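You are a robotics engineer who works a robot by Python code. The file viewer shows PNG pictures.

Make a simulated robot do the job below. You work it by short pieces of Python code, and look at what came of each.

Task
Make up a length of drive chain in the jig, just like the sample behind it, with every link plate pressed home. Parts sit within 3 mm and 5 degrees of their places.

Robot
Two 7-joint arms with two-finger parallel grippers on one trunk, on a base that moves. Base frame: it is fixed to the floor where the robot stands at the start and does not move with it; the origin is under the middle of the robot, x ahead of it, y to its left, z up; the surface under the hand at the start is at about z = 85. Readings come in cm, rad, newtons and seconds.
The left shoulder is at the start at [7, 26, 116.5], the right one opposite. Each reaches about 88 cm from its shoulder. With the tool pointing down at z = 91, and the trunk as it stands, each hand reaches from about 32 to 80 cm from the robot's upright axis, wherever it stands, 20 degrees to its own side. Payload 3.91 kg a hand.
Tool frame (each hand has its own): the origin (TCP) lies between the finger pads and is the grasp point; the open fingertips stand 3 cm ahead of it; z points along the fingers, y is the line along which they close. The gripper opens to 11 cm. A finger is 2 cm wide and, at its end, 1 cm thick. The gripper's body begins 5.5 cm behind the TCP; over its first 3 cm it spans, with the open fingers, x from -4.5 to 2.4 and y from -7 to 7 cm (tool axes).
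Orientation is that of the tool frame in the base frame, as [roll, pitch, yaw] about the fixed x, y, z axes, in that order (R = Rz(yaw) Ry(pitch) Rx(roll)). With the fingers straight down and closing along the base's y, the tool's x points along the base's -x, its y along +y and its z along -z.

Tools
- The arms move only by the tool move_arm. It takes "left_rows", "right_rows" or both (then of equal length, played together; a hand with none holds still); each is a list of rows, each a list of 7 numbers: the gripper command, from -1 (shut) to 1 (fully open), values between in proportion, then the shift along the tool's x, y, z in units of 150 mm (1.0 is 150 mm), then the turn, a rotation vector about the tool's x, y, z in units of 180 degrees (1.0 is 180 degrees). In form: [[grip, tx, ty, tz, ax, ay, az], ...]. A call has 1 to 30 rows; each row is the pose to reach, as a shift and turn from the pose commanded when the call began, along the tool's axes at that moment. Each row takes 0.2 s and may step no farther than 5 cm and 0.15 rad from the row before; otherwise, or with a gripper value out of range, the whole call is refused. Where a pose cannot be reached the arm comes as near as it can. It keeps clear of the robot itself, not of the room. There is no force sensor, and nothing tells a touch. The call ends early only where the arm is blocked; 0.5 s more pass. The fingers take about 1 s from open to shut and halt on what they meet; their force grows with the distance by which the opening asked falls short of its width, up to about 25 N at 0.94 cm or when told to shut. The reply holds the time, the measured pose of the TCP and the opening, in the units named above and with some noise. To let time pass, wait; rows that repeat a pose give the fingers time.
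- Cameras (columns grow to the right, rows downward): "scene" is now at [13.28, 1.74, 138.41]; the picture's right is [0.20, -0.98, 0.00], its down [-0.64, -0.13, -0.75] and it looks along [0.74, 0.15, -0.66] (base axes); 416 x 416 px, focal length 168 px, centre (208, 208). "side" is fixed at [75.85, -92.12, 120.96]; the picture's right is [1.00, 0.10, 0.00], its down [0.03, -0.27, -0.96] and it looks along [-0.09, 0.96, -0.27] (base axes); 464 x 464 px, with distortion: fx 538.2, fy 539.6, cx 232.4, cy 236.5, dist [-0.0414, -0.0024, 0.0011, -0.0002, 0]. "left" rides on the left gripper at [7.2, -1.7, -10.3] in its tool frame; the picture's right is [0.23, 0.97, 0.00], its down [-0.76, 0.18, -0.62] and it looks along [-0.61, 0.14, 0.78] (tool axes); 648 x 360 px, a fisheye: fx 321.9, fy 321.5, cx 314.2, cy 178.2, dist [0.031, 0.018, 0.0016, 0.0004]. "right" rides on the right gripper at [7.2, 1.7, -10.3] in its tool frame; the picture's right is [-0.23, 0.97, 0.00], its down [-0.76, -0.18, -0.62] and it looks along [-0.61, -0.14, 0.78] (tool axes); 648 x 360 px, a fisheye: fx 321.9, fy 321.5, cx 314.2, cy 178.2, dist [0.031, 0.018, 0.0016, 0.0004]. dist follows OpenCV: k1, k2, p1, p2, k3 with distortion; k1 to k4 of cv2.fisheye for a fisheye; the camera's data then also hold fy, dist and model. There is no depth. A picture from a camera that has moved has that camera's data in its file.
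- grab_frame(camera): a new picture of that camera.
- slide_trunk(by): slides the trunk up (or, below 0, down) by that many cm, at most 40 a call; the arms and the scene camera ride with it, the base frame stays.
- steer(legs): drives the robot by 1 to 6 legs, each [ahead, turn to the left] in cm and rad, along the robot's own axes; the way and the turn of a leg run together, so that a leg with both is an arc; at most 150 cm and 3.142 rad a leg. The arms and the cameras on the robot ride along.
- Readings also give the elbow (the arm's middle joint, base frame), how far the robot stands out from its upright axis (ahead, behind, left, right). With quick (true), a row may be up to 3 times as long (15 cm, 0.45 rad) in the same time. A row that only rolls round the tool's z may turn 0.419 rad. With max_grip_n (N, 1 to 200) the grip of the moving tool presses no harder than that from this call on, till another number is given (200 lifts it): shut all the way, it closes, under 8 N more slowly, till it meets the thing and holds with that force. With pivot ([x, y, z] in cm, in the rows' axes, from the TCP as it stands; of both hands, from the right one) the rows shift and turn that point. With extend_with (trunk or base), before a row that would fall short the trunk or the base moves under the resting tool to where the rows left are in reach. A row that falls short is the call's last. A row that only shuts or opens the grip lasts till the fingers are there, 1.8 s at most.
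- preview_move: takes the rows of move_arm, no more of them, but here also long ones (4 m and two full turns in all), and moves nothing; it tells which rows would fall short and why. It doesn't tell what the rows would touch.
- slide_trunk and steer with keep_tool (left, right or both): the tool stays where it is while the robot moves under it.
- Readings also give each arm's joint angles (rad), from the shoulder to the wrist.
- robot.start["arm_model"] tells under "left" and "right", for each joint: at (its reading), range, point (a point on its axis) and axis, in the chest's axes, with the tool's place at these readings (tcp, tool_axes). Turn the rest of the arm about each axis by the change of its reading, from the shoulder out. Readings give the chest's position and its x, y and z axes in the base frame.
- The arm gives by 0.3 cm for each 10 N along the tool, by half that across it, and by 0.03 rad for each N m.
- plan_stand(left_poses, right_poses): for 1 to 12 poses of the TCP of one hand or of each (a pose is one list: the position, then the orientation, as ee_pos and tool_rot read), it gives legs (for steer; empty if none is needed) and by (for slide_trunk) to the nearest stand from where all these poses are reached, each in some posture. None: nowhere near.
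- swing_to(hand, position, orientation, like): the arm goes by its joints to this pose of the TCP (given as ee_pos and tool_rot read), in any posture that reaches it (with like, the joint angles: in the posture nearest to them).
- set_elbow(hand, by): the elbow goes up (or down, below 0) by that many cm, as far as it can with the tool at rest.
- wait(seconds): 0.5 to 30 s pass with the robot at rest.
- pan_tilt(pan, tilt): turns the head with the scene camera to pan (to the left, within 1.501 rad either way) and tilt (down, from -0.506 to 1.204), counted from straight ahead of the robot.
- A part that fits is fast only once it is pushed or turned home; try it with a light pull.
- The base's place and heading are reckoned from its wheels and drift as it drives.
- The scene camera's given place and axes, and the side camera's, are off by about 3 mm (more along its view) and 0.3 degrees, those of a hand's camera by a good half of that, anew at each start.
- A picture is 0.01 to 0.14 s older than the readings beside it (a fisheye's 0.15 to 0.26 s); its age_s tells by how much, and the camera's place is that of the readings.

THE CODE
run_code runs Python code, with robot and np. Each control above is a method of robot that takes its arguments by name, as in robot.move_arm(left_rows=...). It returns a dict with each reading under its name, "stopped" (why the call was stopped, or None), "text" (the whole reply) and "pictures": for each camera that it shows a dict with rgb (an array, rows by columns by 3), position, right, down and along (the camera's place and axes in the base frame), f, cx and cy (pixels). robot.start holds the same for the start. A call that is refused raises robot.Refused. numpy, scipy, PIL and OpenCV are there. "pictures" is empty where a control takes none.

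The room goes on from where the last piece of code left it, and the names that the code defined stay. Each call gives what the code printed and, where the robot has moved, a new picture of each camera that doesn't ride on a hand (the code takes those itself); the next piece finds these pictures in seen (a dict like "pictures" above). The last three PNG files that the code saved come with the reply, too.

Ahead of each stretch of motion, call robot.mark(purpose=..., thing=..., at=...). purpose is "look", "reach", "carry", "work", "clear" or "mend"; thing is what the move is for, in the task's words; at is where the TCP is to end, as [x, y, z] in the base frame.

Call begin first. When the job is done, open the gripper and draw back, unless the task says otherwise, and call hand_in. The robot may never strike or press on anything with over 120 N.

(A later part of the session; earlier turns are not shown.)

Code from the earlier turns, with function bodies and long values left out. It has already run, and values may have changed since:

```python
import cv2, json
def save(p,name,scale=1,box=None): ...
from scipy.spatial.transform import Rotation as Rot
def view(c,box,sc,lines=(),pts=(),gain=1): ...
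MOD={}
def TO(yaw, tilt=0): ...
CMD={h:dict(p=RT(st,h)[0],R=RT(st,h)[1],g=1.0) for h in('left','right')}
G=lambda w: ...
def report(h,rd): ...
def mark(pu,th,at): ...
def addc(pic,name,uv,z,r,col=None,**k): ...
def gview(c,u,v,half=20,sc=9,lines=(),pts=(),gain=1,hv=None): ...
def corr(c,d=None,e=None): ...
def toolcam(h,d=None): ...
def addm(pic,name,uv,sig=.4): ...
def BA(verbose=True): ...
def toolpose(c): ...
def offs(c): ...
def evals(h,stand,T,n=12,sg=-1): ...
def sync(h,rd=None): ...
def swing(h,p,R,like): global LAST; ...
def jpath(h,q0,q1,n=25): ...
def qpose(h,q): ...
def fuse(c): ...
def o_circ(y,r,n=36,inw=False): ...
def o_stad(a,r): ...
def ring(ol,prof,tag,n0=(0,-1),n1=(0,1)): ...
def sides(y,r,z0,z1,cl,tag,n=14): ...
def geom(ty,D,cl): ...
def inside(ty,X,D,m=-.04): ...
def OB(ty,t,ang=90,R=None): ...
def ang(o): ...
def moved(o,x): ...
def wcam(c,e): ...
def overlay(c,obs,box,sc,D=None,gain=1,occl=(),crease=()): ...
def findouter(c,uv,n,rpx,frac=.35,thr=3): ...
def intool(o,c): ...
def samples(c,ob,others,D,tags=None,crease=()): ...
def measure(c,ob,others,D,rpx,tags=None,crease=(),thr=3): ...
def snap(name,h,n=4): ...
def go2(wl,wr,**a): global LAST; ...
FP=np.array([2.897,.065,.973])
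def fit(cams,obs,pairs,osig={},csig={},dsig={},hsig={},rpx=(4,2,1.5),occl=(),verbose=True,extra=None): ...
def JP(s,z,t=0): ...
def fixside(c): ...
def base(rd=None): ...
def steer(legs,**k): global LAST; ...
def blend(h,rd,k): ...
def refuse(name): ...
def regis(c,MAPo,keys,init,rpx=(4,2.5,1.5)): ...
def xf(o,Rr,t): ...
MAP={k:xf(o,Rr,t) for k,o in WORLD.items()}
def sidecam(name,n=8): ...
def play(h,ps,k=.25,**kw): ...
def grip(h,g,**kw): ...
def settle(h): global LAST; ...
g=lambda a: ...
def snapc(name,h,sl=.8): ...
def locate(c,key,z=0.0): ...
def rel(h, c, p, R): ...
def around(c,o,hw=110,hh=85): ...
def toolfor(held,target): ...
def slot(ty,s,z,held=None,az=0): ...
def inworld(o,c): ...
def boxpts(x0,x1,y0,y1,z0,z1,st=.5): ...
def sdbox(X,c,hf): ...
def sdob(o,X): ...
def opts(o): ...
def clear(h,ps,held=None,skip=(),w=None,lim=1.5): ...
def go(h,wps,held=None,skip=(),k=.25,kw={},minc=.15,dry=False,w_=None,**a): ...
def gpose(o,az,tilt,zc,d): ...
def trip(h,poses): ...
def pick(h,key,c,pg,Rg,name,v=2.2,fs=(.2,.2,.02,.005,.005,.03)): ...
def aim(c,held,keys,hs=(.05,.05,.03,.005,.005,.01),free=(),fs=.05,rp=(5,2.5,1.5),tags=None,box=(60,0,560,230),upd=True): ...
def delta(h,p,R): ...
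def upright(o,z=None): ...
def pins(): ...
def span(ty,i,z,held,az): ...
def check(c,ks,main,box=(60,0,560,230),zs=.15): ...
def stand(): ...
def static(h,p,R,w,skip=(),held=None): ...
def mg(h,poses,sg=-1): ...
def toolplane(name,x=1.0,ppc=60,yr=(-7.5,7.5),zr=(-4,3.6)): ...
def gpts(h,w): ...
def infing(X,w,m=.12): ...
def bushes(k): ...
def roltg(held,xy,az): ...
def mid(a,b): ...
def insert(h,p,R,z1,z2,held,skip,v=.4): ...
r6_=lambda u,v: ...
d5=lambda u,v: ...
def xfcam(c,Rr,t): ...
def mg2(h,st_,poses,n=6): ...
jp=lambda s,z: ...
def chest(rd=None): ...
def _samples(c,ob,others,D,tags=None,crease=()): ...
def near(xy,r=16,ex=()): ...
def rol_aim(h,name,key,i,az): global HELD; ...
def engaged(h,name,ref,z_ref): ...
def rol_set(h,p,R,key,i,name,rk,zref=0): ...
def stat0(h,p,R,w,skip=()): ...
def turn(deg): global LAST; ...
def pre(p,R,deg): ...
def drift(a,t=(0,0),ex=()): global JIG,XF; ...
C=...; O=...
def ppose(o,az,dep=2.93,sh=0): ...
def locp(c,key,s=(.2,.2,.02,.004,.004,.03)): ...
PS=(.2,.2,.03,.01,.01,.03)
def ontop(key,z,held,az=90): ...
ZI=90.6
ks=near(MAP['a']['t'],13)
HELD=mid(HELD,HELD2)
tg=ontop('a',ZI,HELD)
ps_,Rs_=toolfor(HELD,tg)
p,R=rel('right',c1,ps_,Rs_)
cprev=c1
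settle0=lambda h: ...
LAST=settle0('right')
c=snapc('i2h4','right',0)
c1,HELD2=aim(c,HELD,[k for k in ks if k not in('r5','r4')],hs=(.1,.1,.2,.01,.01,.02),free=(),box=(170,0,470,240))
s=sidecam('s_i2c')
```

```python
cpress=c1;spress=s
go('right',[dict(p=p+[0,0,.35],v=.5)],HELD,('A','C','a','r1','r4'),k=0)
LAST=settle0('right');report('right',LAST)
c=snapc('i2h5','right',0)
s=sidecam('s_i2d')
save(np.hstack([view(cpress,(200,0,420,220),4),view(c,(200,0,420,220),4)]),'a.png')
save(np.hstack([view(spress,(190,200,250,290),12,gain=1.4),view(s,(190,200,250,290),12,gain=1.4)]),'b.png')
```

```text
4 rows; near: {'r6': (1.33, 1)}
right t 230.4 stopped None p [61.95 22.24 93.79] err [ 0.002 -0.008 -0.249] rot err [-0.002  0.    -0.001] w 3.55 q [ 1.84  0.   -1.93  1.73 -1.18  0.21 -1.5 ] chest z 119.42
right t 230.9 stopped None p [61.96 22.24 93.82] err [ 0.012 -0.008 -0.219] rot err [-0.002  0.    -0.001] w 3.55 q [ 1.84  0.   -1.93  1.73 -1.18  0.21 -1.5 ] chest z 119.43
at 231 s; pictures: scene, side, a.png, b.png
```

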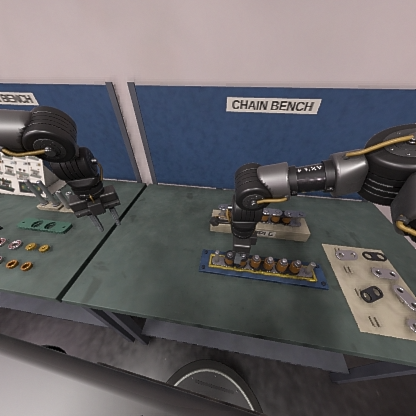

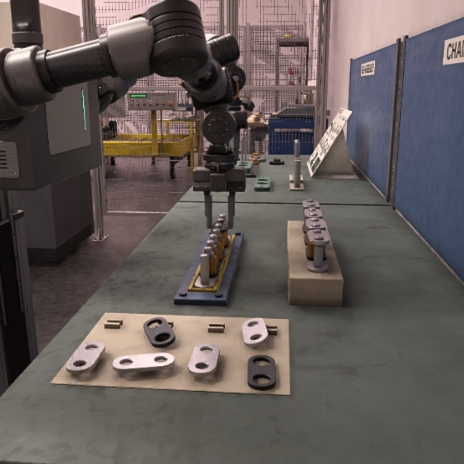

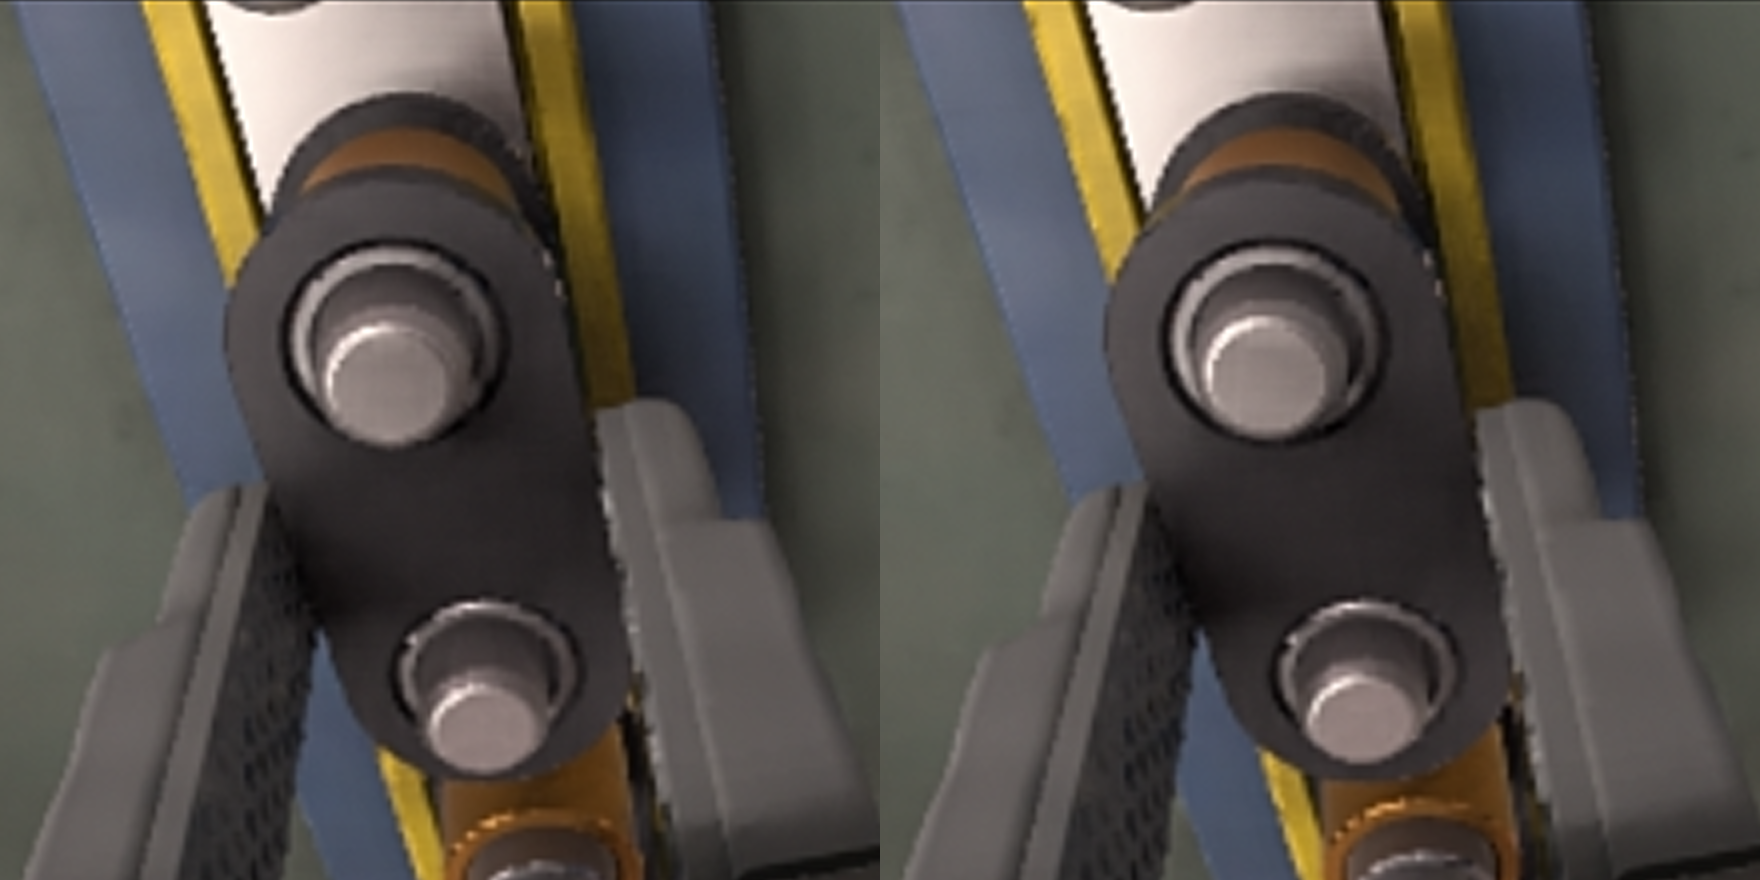

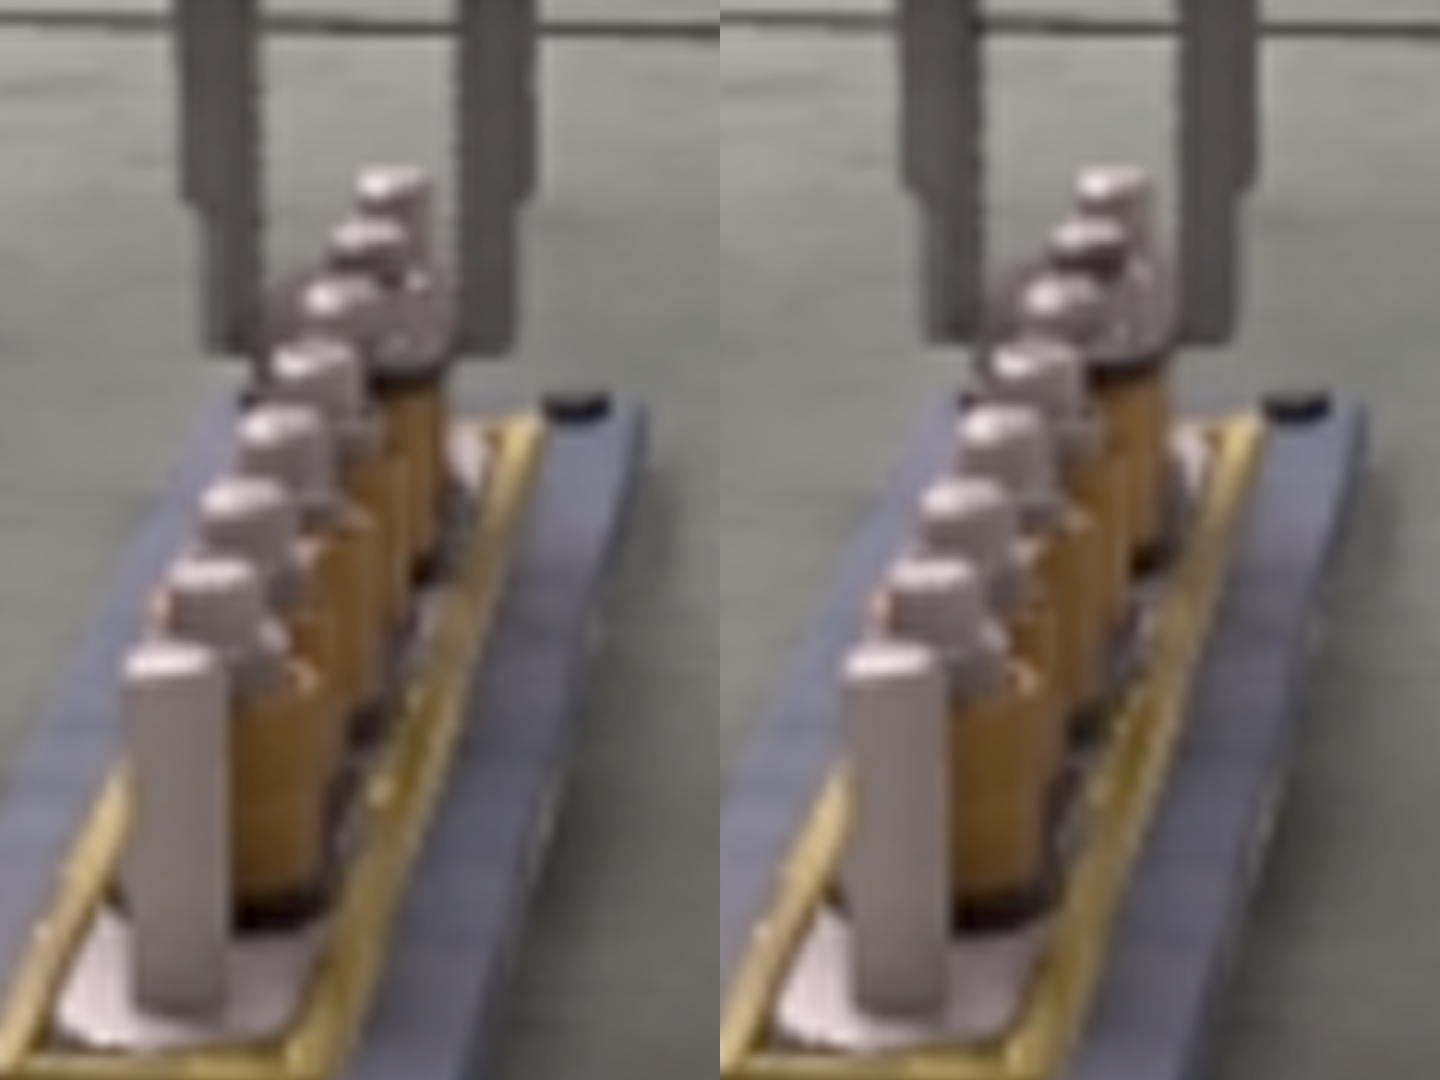

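```python
def shift(c0,c1_,box,sc=4):
    a=cv2.cvtColor(view(c0,box,sc),cv2.COLOR_RGB2GRAY).astype(np.float32);b=cv2.cvtColor(view(c1_,box,sc),cv2.COLOR_RGB2GRAY).astype(np.float32)
    W=np.eye(2,3,dtype=np.float32)
    try: cc,W=cv2.findTransformECC(a,b,W,cv2.MOTION_TRANSLATION,(3,100,1e-5))
    except cv2.error: return None
    return np.round(W[:,2]/sc,2),round(cc,3)
for n,b in dict(lower=(288,18,316,37),rim=(284,56,312,66),pin=(282,76,312,110),nextroller=(315,196,355,218),plate=(256,66,268,100),farpin=(255,0,295,8)).items(): print(n,shift(cpress,c,b))
d=np.clip(128+3*(view(c,(200,0,420,220),6).astype(int)-view(cpress,(200,0,420,220),6).astype(int)),0,255).astype(np.uint8);save(d,'a.png')
```

```text
lower (array([ 0.19, -0.07], dtype=float32), 0.99)
rim (array([ 0.03, -0.  ], dtype=float32), 0.999)
pin (array([-0.26, -1.89], dtype=float32), 0.97)
nextroller (array([ 0.89, -2.82], dtype=float32), 0.896)
plate (array([ 0.18, -0.24], dtype=float32), 0.977)
farpin (array([-0.37, -0.65], dtype=float32), 0.944)
at 231 s; pictures: a.png
```

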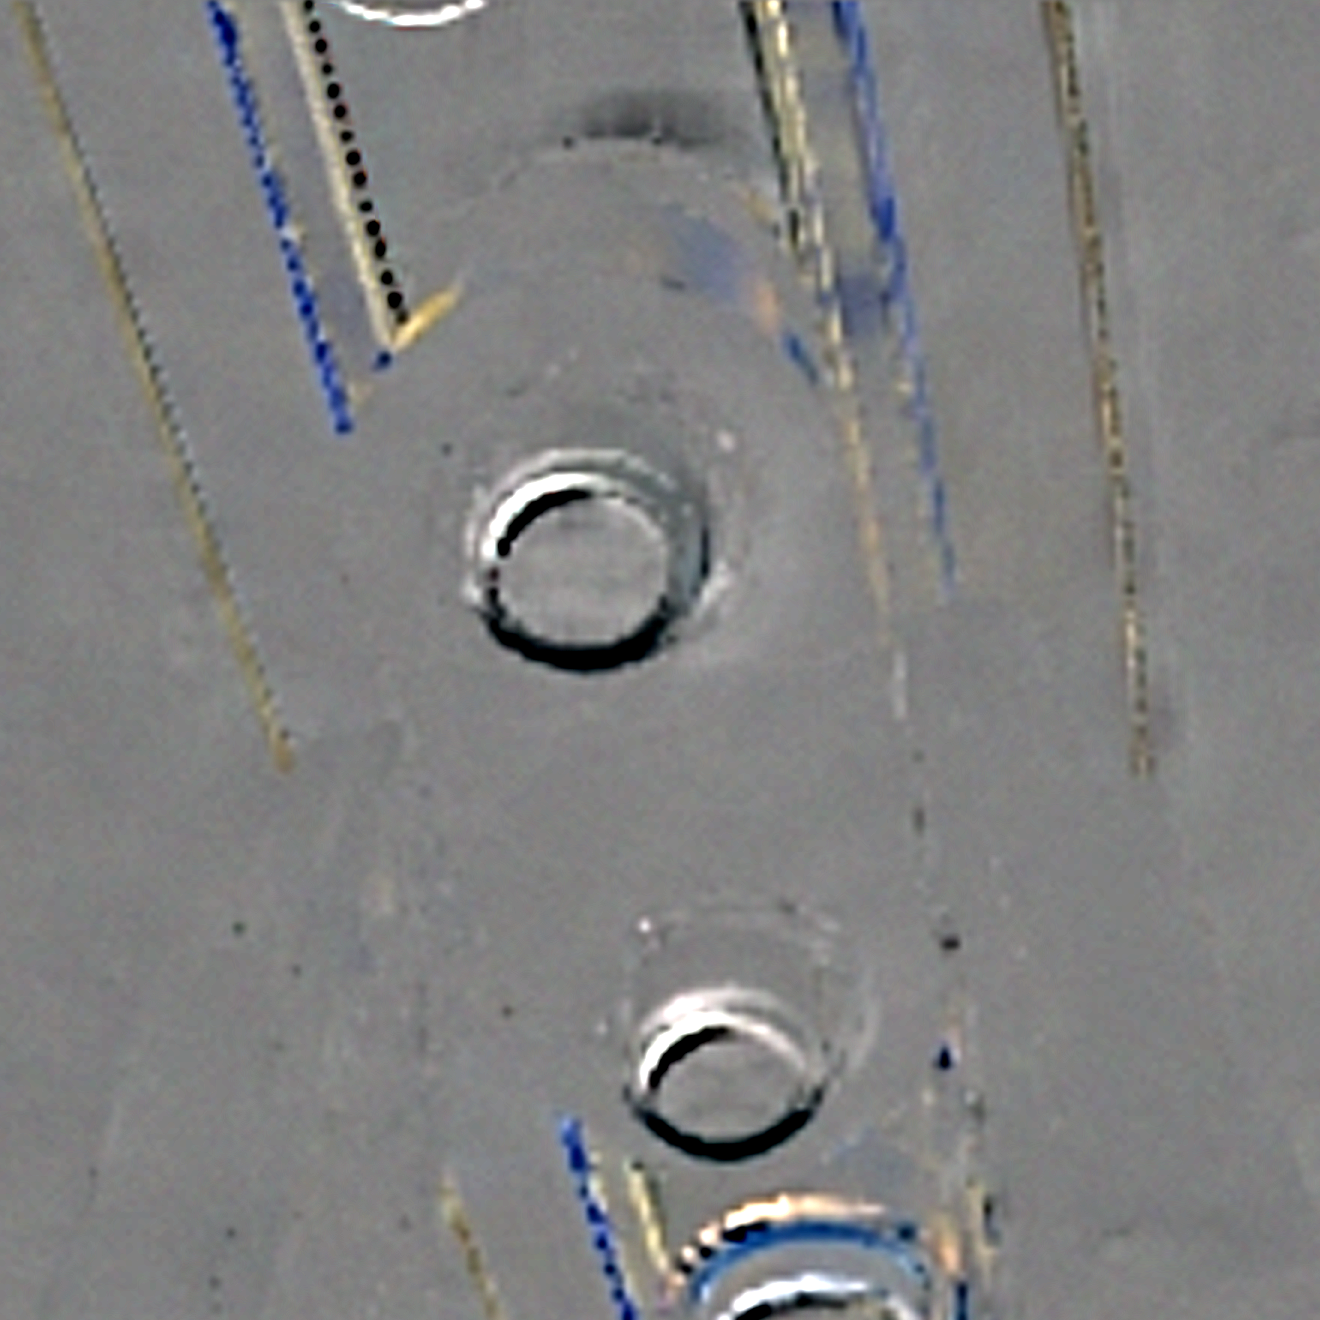

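```python
o=MAP['i1'];print(o)
pg,Rg=ppose(o,118,dep=2.8);print(pg,Rg)
print(mg('right',[(pg,Rg),(pg-Rg[:,2]*3,Rg)]))
print(PS,FP)
```

```text
{'ty': 'ip', 't': array([ 57.963, -20.629,  85.782]), 'R': array([[ 0.872, -0.466, -0.147],
       [ 0.448,  0.883, -0.14 ],
       [ 0.195,  0.056,  0.979]]), 'pv': 0.5}
[ 57.551 -21.021  88.524] [[-0.466  0.872  0.147]
 [ 0.883  0.448  0.14 ]
 [ 0.056  0.195 -0.979]]
[0.044 0.05 ]
(0.2, 0.2, 0.03, 0.01, 0.01, 0.03) [2.897 0.065 0.973]
at 231 s; pictures: none, as the robot has not moved
```

```python
for k in ['i1','i3','o1','o2','o3','o4']:
    o=MAP[k];a=ang(o)
    for az in (a,a-180):
        pg,Rg=ppose(o,az,dep=2.85);print(k,round(az),mg('right',[(pg,Rg),(pg-Rg[:,2]*4,Rg)]),mg('right',[(pg,Rg)],sg=1))
for k in ['A','C','b','D','c','B']:
    pp=np.r_[MAP[k]['t'][:2],94.];print(k,mg('right',[(pp,TO(90)),(pp,TO(-90))]))
print(MOD['right']['rng'])
```

```text
i1 118 [0.044 0.053] [0.348]
i1 -62 [0.346 0.272] [0.333]
i3 93 [0.113 0.094] [0.339]
i3 -87 [0.281 0.236] [0.334]
o1 91 [0.135 0.083] [0.452]
o1 -89 [0.132 0.081] [0.445]
o2 -165 [0.216 0.156] [0.368]
o2 -345 [0.217 0.156] [0.426]
o3 91 [0.244 0.247] [0.404]
o3 -89 [0.268 0.222] [0.402]
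o4 99 [0.325 0.359] [0.322]
o4 -81 [0.46  0.409] [0.323]
A [0.265 0.265]
C [0.438 0.436]
b [0.429 0.428]
D [0.413 0.412]
c [0.392 0.391]
B [0.367 0.366]
[[-1.152  2.967]
 [-0.401  2.566]
 [-2.566  2.566]
 [ 0.035  2.513]
 [-1.466  1.466]
 [-2.007  2.007]
 [-3.002  3.002]]
at 231 s; pictures: none, as the robot has not moved
```

```python
ZI=90.52
mark('clear','inner link plate',p+[0,0,4])
go('right',[dict(p=p+[0,0,-.2],v=.6)],HELD,('A','C','a','r1','r4'),k=0)
grip('right',G(4.6))
MAP['i2']=ontop('a',ZI,HELD)
o=MAP['i1'];pg,Rg=ppose(o,-62,dep=2.8)
mark('reach','inner link plate',pg)
ph=pg-Rg[:,2]*2.2
w=[dict(p=p+[0,0,3.2],v=2.5),dict(p=[61.5,12,100],R=TO(45)),dict(p=pg-Rg[:,2]*8+[0,4,0],R=Rot.from_matrix(np.array([Rg,TO(0)])).mean([.85,.15]).as_matrix()),dict(p=pg-Rg[:,2]*4.2,R=Rg),dict(p=ph,v=1.3)]
go('right',w,skip=('i2',),w=.14)
settle('right')
c=snapc('i1h','right',0)
o,c1=locp(c,'i1',s=(.2,.2,.08,.03,.03,.03))
save(overlay(c1,[o],around(c,o),6),'a.png')
```

```text
3 rows; near: {'r6': (1.39, 3)}
right t 231.6 stopped None p [61.94 22.1  93.59] err [-0.008 -0.148  0.101] rot err [-0.002 -0.001 -0.001] w 3.55 q [ 1.84  0.   -1.93  1.72 -1.18  0.21 -1.51] chest z 119.35
right t 232.5 stopped None p [62.08 22.16 93.4 ] err [ 0.132 -0.088 -0.089] rot err [-0.002 -0.001 -0.001] w 4.59 q [ 1.83  0.   -1.94  1.72 -1.18  0.2  -1.51] chest z 119.33
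24 rows; near: {'a': (1.45, 1), 'r1': (1.29, 1), 'r4': (1.18, 1)}
right t 237.7 stopped None p [ 57.33 -21.32  90.52] err [ 0.103  0.009 -0.158] rot err [ 0.001 -0.001  0.   ] w 4.59 q [ 1.81  1.25 -2.    1.96 -1.15  0.02  0.16] chest z 119.34
c/i1 159 0.24
  i1 t [ 58.045 -20.422  85.795] ang 117.97 up [-0.173 -0.149] moved [0.07  0.203 0.01 ] sd [0.006 0.02  0.053]
  cam c [ 0.     0.    -0.005] [0. 0. 0.] sd [0.   0.   0.05]
at 238 s; pictures: scene, side, a.png
```

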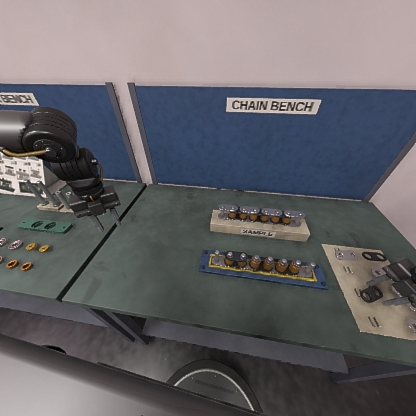

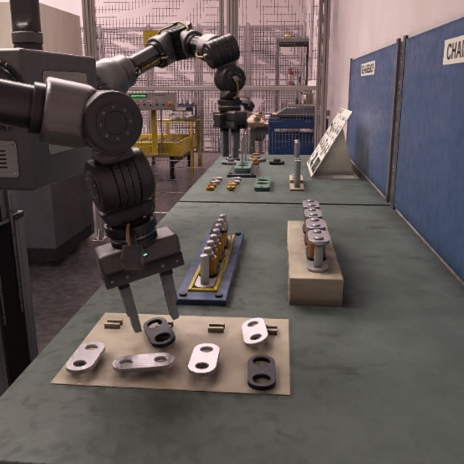

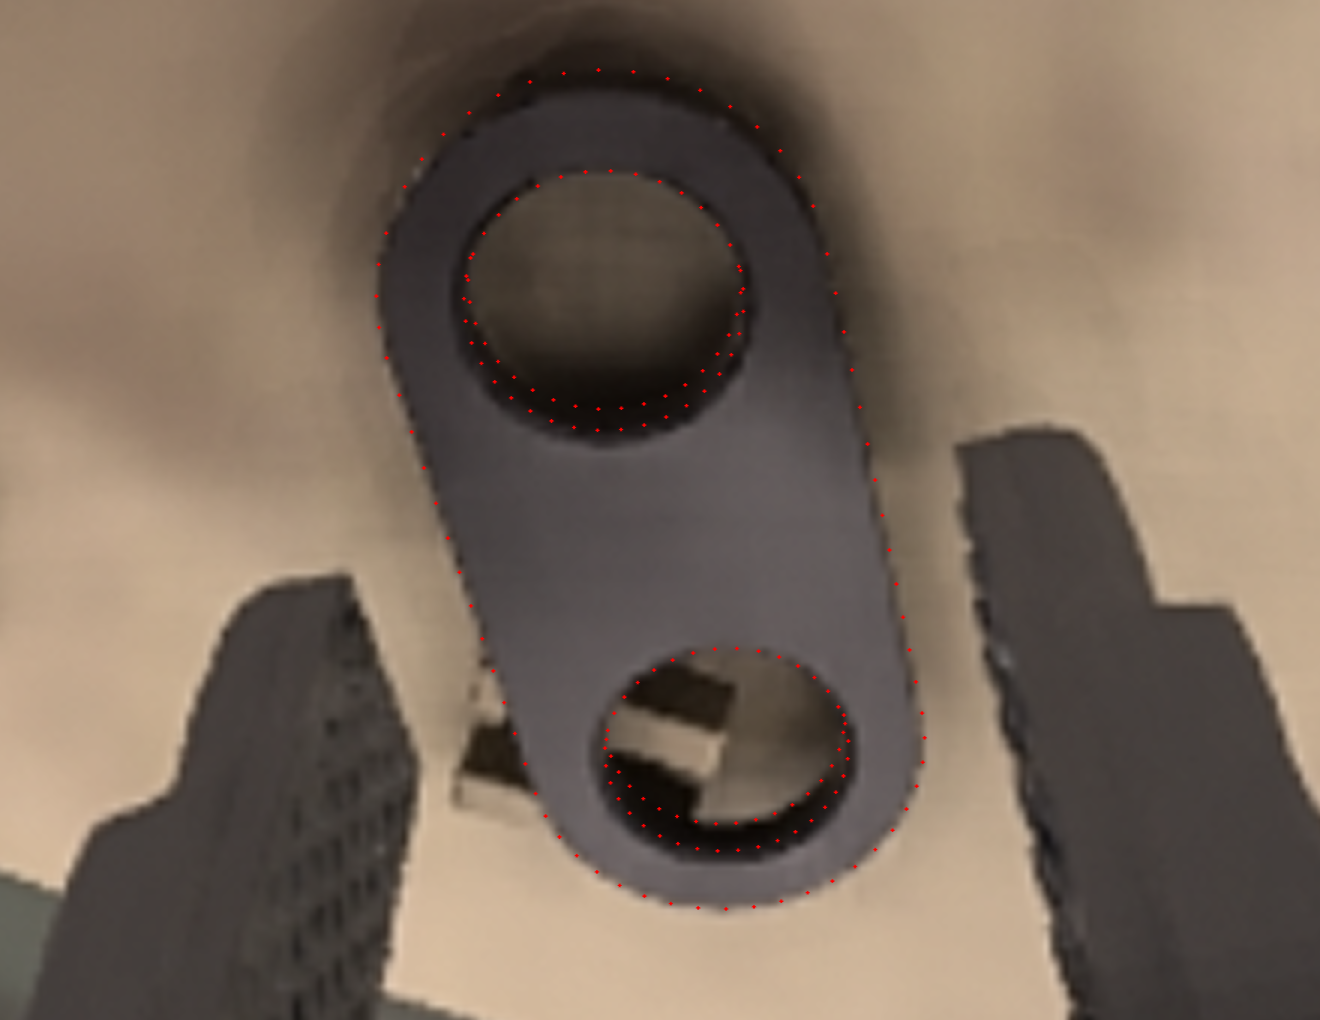

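```python
pg,Rg=ppose(o,-62,dep=2.85)
X=gpts('right',4.25)@Rg.T+pg;print('lowest',X[:,2].min())
p,R=rel('right',c1,pg,Rg);delta('right',p,R)
go('right',[dict(p=p-R[:,2]*1.0,R=R,g=G(4.25),v=1.2),dict(p=p,v=.9)],skip=('i1',),minc=.1)
grip('right',-1)
c=snapc('i1g','right',.3)
O,C,D=fit({'c':c},{'i1':MAP['i1']},[('c','i1')],{'i1':(.2,.2,.05,.03,.03,.03)},{'c':[0,0,.05,0,0,0]},rpx=(3,2,1.5));HELD=intool(O['i1'],C['c']);print('held',HELD['t'],HELD['R'][:,2],HELD['R'][:,1])
save(overlay(C['c'],[O['i1']],around(c,O['i1']),6),'a.png')
s=sidecam('s_i1');save(view(s,(110,280,210,360),10),'b.png')
```

```text
lowest 84.90337924248477
delta [ 0.255  0.469 -2.026] [ 0.008 -0.025  0.001]
4 rows; near: {'table': (-0.07, 4)}
Traceback (most recent call last):
  File "code102", line 4, in <module>
    go('right',[dict(p=p-R[:,2]*1.0,R=R,g=G(4.25),v=1.2),dict(p=p,v=.9)],skip=('i1',),minc=.1)
    ~~^^^^^^^^^^^^^^^^^^^^^^^^^^^^^^^^^^^^^^^^^^^^^^^^^^^^^^^^^^^^^^^^^^^^^^^^^^^^^^^^^^^^^^^^
  File "code45", line 44, in go
    if cl and min(v[0] for v in cl.values())<minc: raise RuntimeError('clearance')
                                                   ^^^^^^^^^^^^^^^^^^^^^^^^^^^^^^^
RuntimeError: clearance
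at 238 s; pictures: scene, side
```

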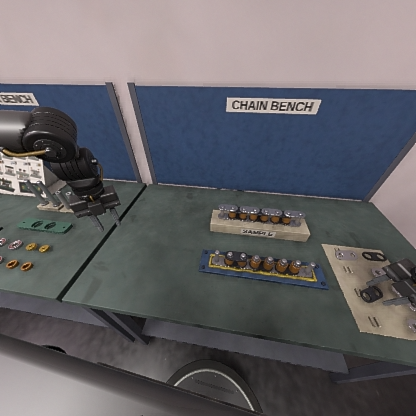

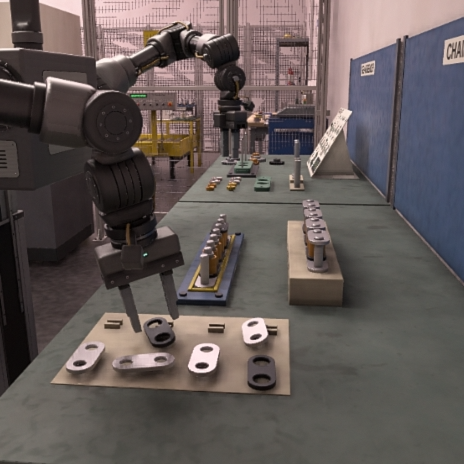

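```python
pg,Rg=ppose(o,-62,dep=3.16)
X=gpts('right',4.25)@Rg.T+pg;print('lowest',X[:,2].min())
p,R=rel('right',c1,pg,Rg);delta('right',p,R)
go('right',[dict(p=p-R[:,2]*.9,R=R,g=G(4.25),v=1.2),dict(p=p,v=.8)],skip=('i1',),minc=.1)
grip('right',-1)
c=snapc('i1g','right',.3)
O,C,D=fit({'c':c},{'i1':MAP['i1']},[('c','i1')],{'i1':(.2,.2,.05,.03,.03,.03)},{'c':[0,0,.05,0,0,0]},rpx=(3,2,1.5));HELD=intool(O['i1'],C['c']);print('held',HELD['t'],HELD['R'][:,2],HELD['R'][:,1])
save(overlay(C['c'],[O['i1']],around(c,O['i1']),6),'a.png')
s=sidecam('s_i1');save(view(s,(110,280,210,360),10),'b.png')
```

```text
lowest 85.20521917805098
delta [ 0.201  0.423 -1.724] [ 0.008 -0.025  0.001]
4 rows; near: {'table': (0.23, 4)}
right t 239.3 stopped None p [ 57.54 -20.91  88.9 ] err [ 0.067 -0.012  0.003] rot err [-0.003  0.004  0.003] w 4.27 q [ 1.76  1.25 -2.    1.96 -1.09 -0.02  0.15] chest z 119.34
right t 240.1 stopped None p [ 57.51 -20.93  88.9 ] err [ 0.02  -0.029  0.002] rot err [-0.002 -0.003  0.001] w 3.57 q [ 1.76  1.25 -2.    1.96 -1.09 -0.03  0.15] chest z 119.34
c/i1 135 0.34
  i1 t [ 58.043 -20.436  85.787] ang 118.13 up [-0.175 -0.153] moved [-0.003 -0.016 -0.009] sd [0.009 0.022 0.039]
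  cam c [0.    0.    0.009] [0. 0. 0.] sd [0.    0.    0.039]
held [-0.027  0.004  3.197] [ 0.005  0.005 -1.   ] [-1.     0.001 -0.005]
at 240 s; pictures: scene, side, a.png, b.png
```

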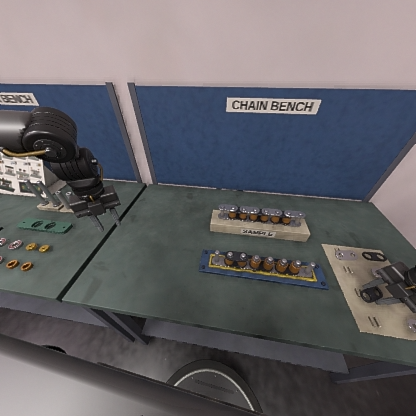

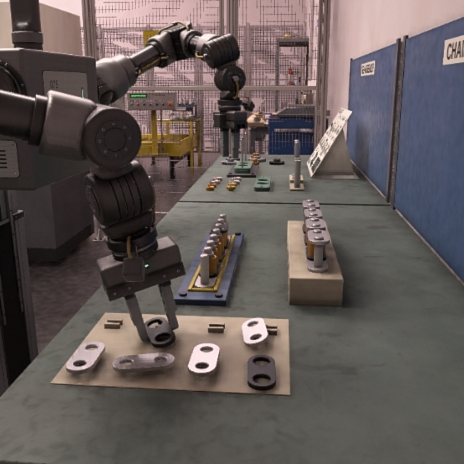

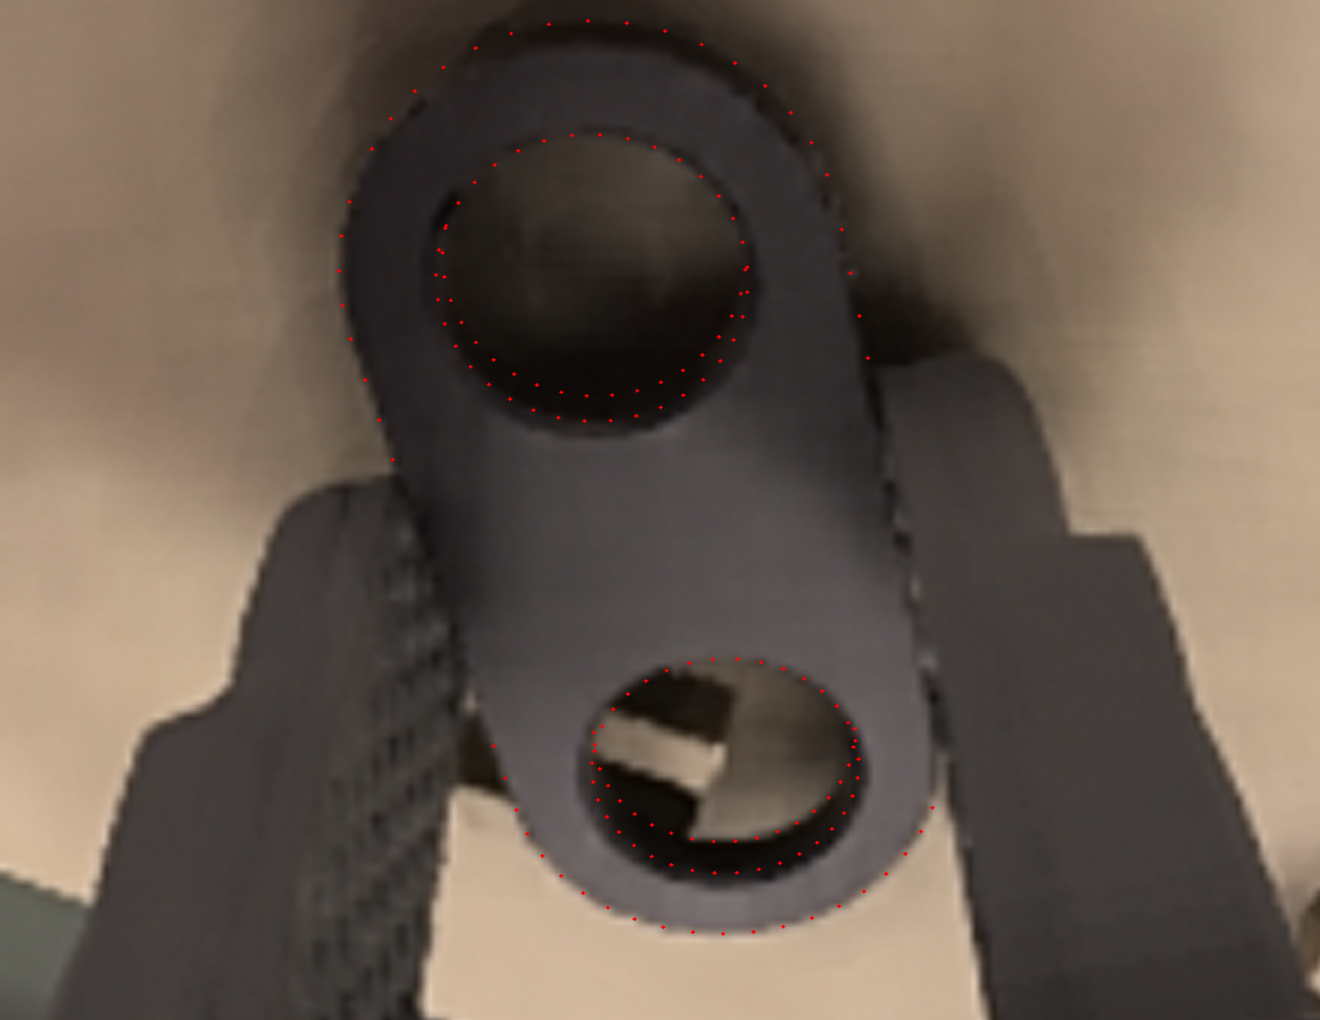

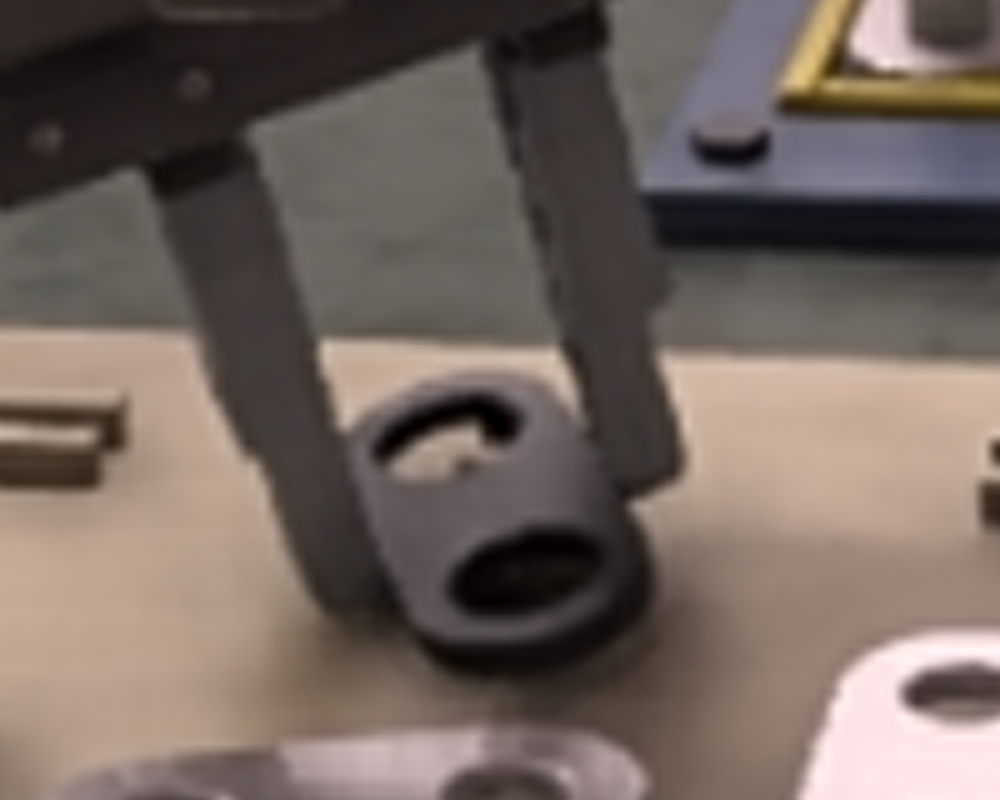

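```python
MAP.pop('i1')
tg=ontop('b',ZI,HELD,az=-90);p,R=toolfor(HELD,tg)
mark('carry','inner link plate',p)
p0=CMD['right']['p']
w=[dict(p=p0+[0,0,2.2],v=1.6),dict(p=p0+[1.2,6,9],R=R),dict(p=p+[0,-5,5.3]),dict(p=p+[0,0,4.2]),dict(p=p+[0,0,2.0],v=1.1)]
go('right',w,HELD)
settle('right')
c=snapc('i1a','right',0)
ks=near(MAP['b']['t']+[0,-2,0],12);print(ks)
c1,HELD2=aim(c,HELD,ks,hs=(.05,.05,.04,.02,.02,.01),free=('b',),box=(120,0,520,240))
```

```text
17 rows; near: {'table': (0.52, 1), 'D': (0.48, 17), 'C': (0.44, 17), 'b': (1.39, 17)}
right t 244.0 stopped None p [61.94 13.41 95.64] err [-0.113  0.074 -0.077] rot err [-0.002  0.001 -0.   ] w 3.57 q [ 1.9   0.23 -1.96  1.9  -1.18  0.22  1.62] chest z 119.35
['jig', 'B', 'D', 'C', 'b', 'r6', 'r5', 'a', 'r4', 'c', 'r2', 'r3', 'i2']
c/jig 15 0.15 | c/B 0 -1.00 | c/D 39 0.40 | c/C 23 0.41 | c/b 28 0.24 | c/r6 5 0.23 | c/r5 30 0.38 | c/a 26 0.51 | c/r4 5 0.57 | c/c 9 0.14 | c/r2 10 1.24 | c/r3 0 -1.00 | c/i2 25 0.57
  b t [62.044 13.439 86.81 ] ang 88.95 up [0. 0.] moved [0.011 0.091 0.   ] sd [0.018 0.015 0.   ]
  cam c [-0.049 -0.074 -0.03 ] [ 1.7 -0.2  5.4] sd [0.015 0.014 0.024]
c/h 155 0.27
  h t [61.929 13.386 92.498] ang 88.92 up [0.012 0.001] moved [0.015 0.008 0.002] sd [0.008 0.012 0.025]
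held now [-0.034 -0.004  3.195] was [-0.027  0.004  3.197] tool-cmd [-0.071 -0.001 -0.003]
at 245 s; pictures: scene, side, a.png
```

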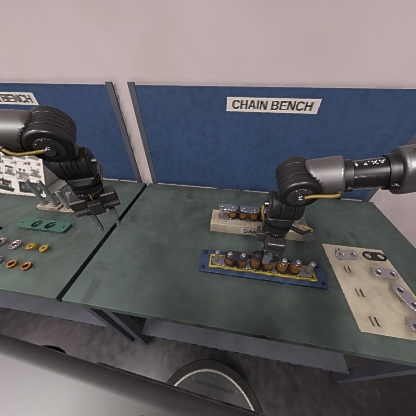

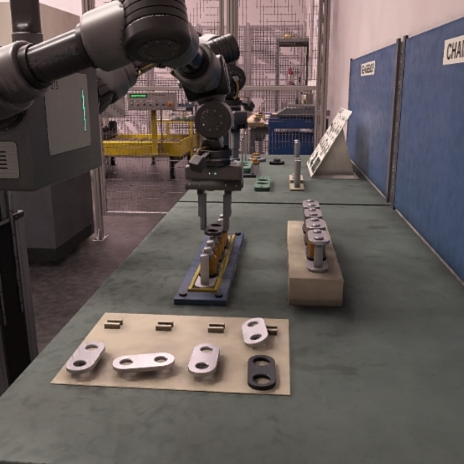

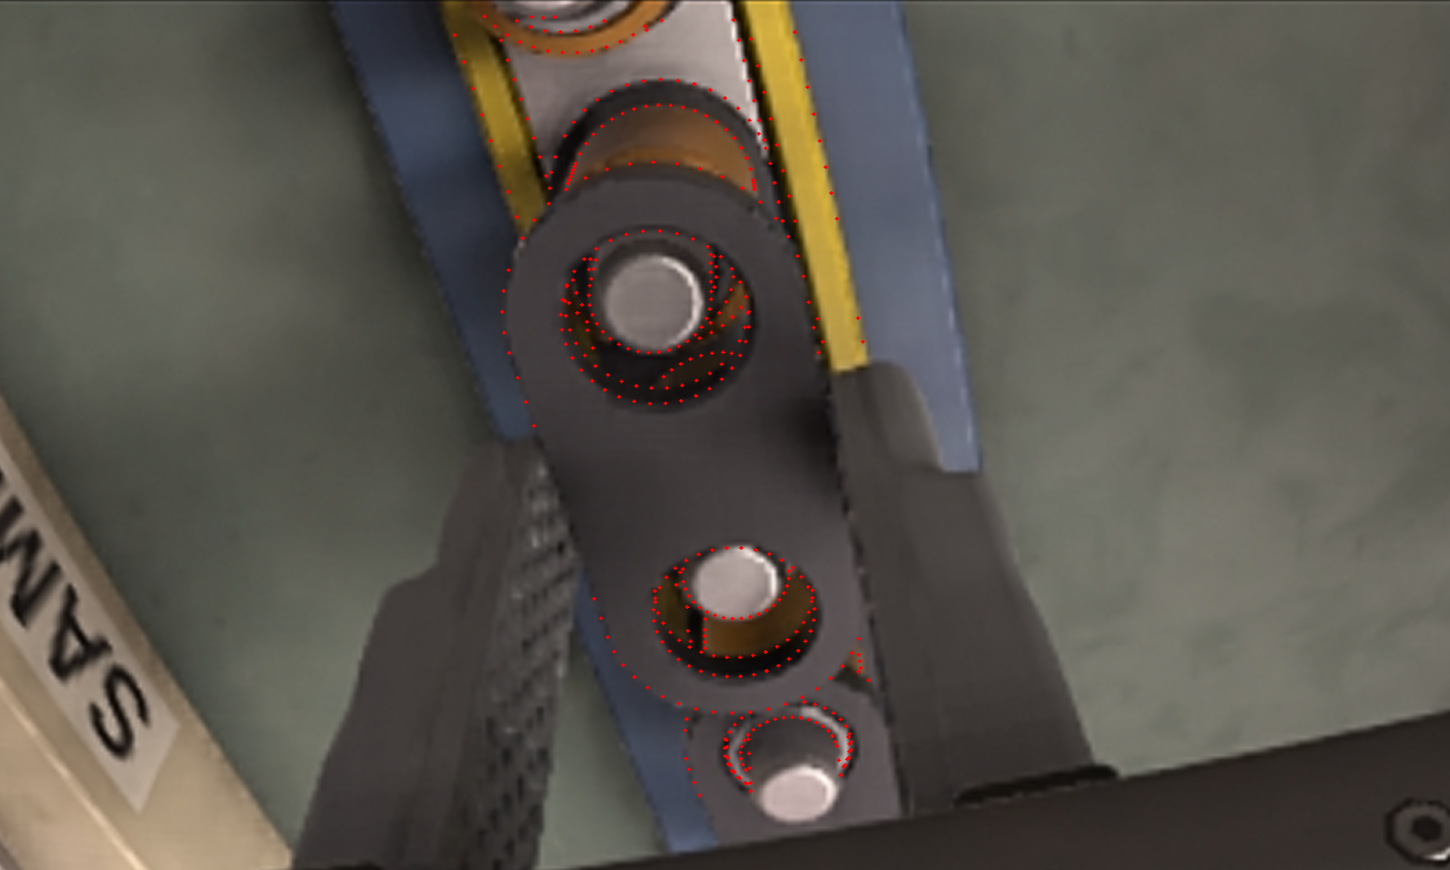

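```python
HELD=mid(HELD,HELD2)
tg=ontop('b',ZI,HELD,az=-90);ps_,Rs_=toolfor(HELD,tg)
p,R=rel('right',c1,ps_,Rs_);delta('right',p,R)
sk=('C','D','b','r5','r6')
insert('right',p,R,1.8,.85,HELD,sk,v=.6)
settle('right')
c=snapc('i1b','right',0)
ks=['jig','D','C','b','r5','a','i2','c']
c1,HELD2=aim(c,HELD,ks,hs=(.05,.05,.04,.02,.02,.01),free=('b',),box=(170,0,470,240))
```

```text
delta [ 0.101  0.056 -1.977] [ 0.    -0.006 -0.002]
4 rows; near: {'i2': (0.94, 4)}
right t 245.8 stopped None p [62.2  13.42 94.65] err [ 0.088 -0.002  0.081] rot err [ 0.    -0.002  0.003] w 3.57 q [ 1.88  0.22 -1.97  1.89 -1.17  0.18  1.61] chest z 119.35
c/jig 14 0.15 | c/D 46 0.21 | c/C 22 1.02 | c/b 34 0.24 | c/r5 22 0.15 | c/a 16 0.30 | c/i2 23 0.43 | c/c 18 0.31
  b t [62.056 13.448 86.81 ] ang 89.04 up [0. 0.] moved [0.012 0.009 0.   ] sd [0.012 0.014 0.   ]
  cam c [-0.008 -0.137 -0.026] [ 1.5 -1.7  5.7] sd [0.011 0.01  0.019]
c/h 137 0.35
  h t [62.199 13.333 91.402] ang 89.03 up [-0.004 -0.001] moved [ 0.008  0.003 -0.013] sd [0.007 0.012 0.026]
held now [-0.034 -0.009  3.209] was [-0.031 -0.     3.196] tool-cmd [ 0.048 -0.113  0.026]
at 246 s; pictures: scene, side, a.png
```

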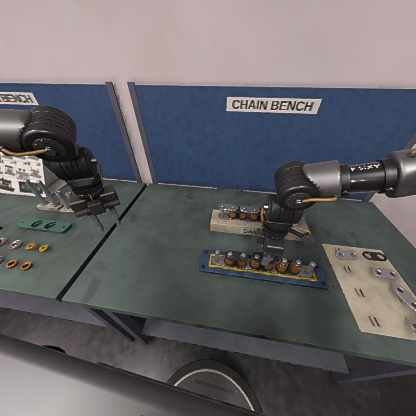

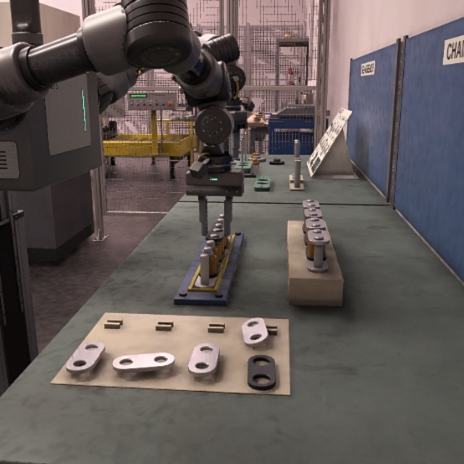

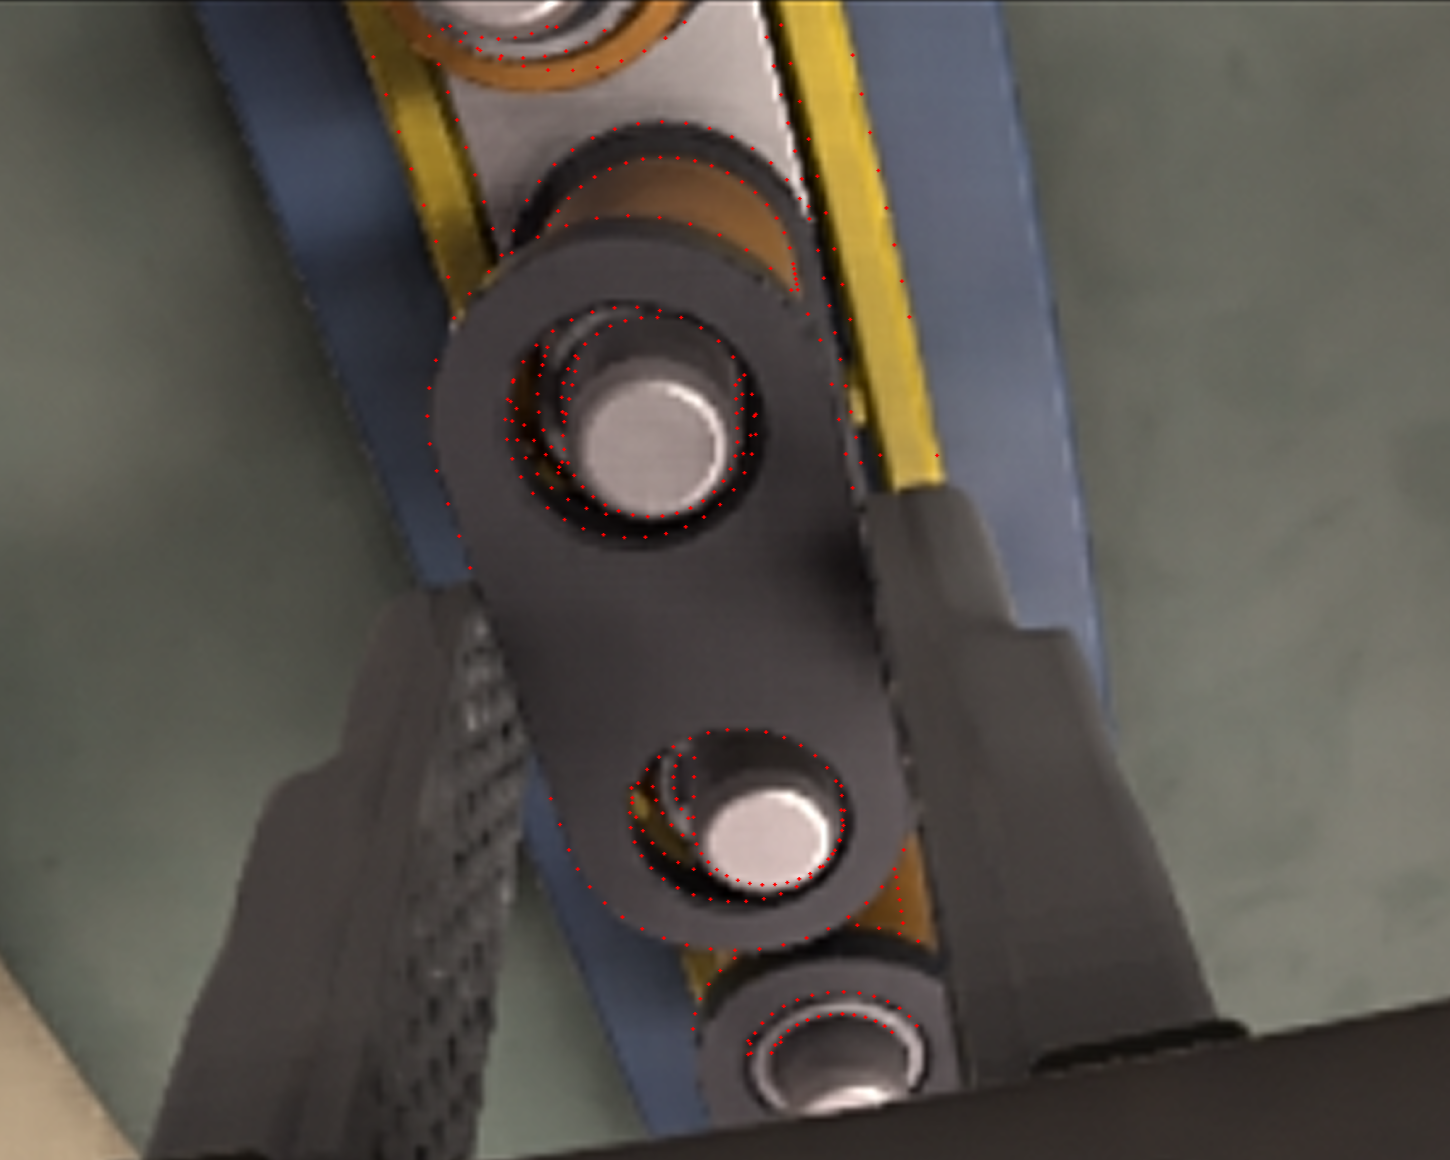

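```python
HELD=mid(HELD,HELD2)
tg=ontop('b',ZI,HELD,az=-90);ps_,Rs_=toolfor(HELD,tg)
p,R=rel('right',c1,ps_,Rs_);delta('right',p,R)
mark('work','inner link plate',p)
insert('right',p,R,.75,.25,HELD,sk,v=.25)
c=snapc('i1c','right',.3)
c1,HELD2=aim(c,HELD,ks,hs=(.05,.05,.04,.02,.02,.01),free=('b',),box=(170,0,470,240))
```

```text
delta [-0.128  0.119 -0.888] [-0.001  0.003  0.   ]
4 rows; near: {'i2': (0.75, 4), 'r4': (1.17, 4), 'a': (1.47, 4), 'r2': (1.37, 4)}
right t 247.5 stopped None p [62.03 13.47 93.93] err [ 0.028 -0.073 -0.017] rot err [ 0.001 -0.003  0.002] w 3.57 q [ 1.87  0.22 -1.97  1.89 -1.17  0.17  1.61] chest z 119.35
c/jig 11 0.22 | c/D 46 0.26 | c/C 22 0.59 | c/b 38 0.36 | c/r5 17 0.28 | c/a 4 1.05 | c/i2 21 0.51 | c/c 19 0.43
  b t [62.044 13.441 86.81 ] ang 89.07 up [0. 0.] moved [-0.011 -0.007  0.   ] sd [0.013 0.012 0.   ]
  cam c [ 0.005 -0.1    0.029] [ 1.5 -1.1  4.6] sd [0.01  0.011 0.022]
c/h 103 0.51
  h t [62.041 13.44  90.783] ang 88.74 up [ 0.005 -0.002] moved [0.    0.017 0.003] sd [0.008 0.014 0.03 ]
held now [-0.05  -0.002  3.2  ] was [-0.032 -0.005  3.202] tool-cmd [ 0.034 -0.14   0.036]
at 248 s; pictures: scene, side, a.png
```

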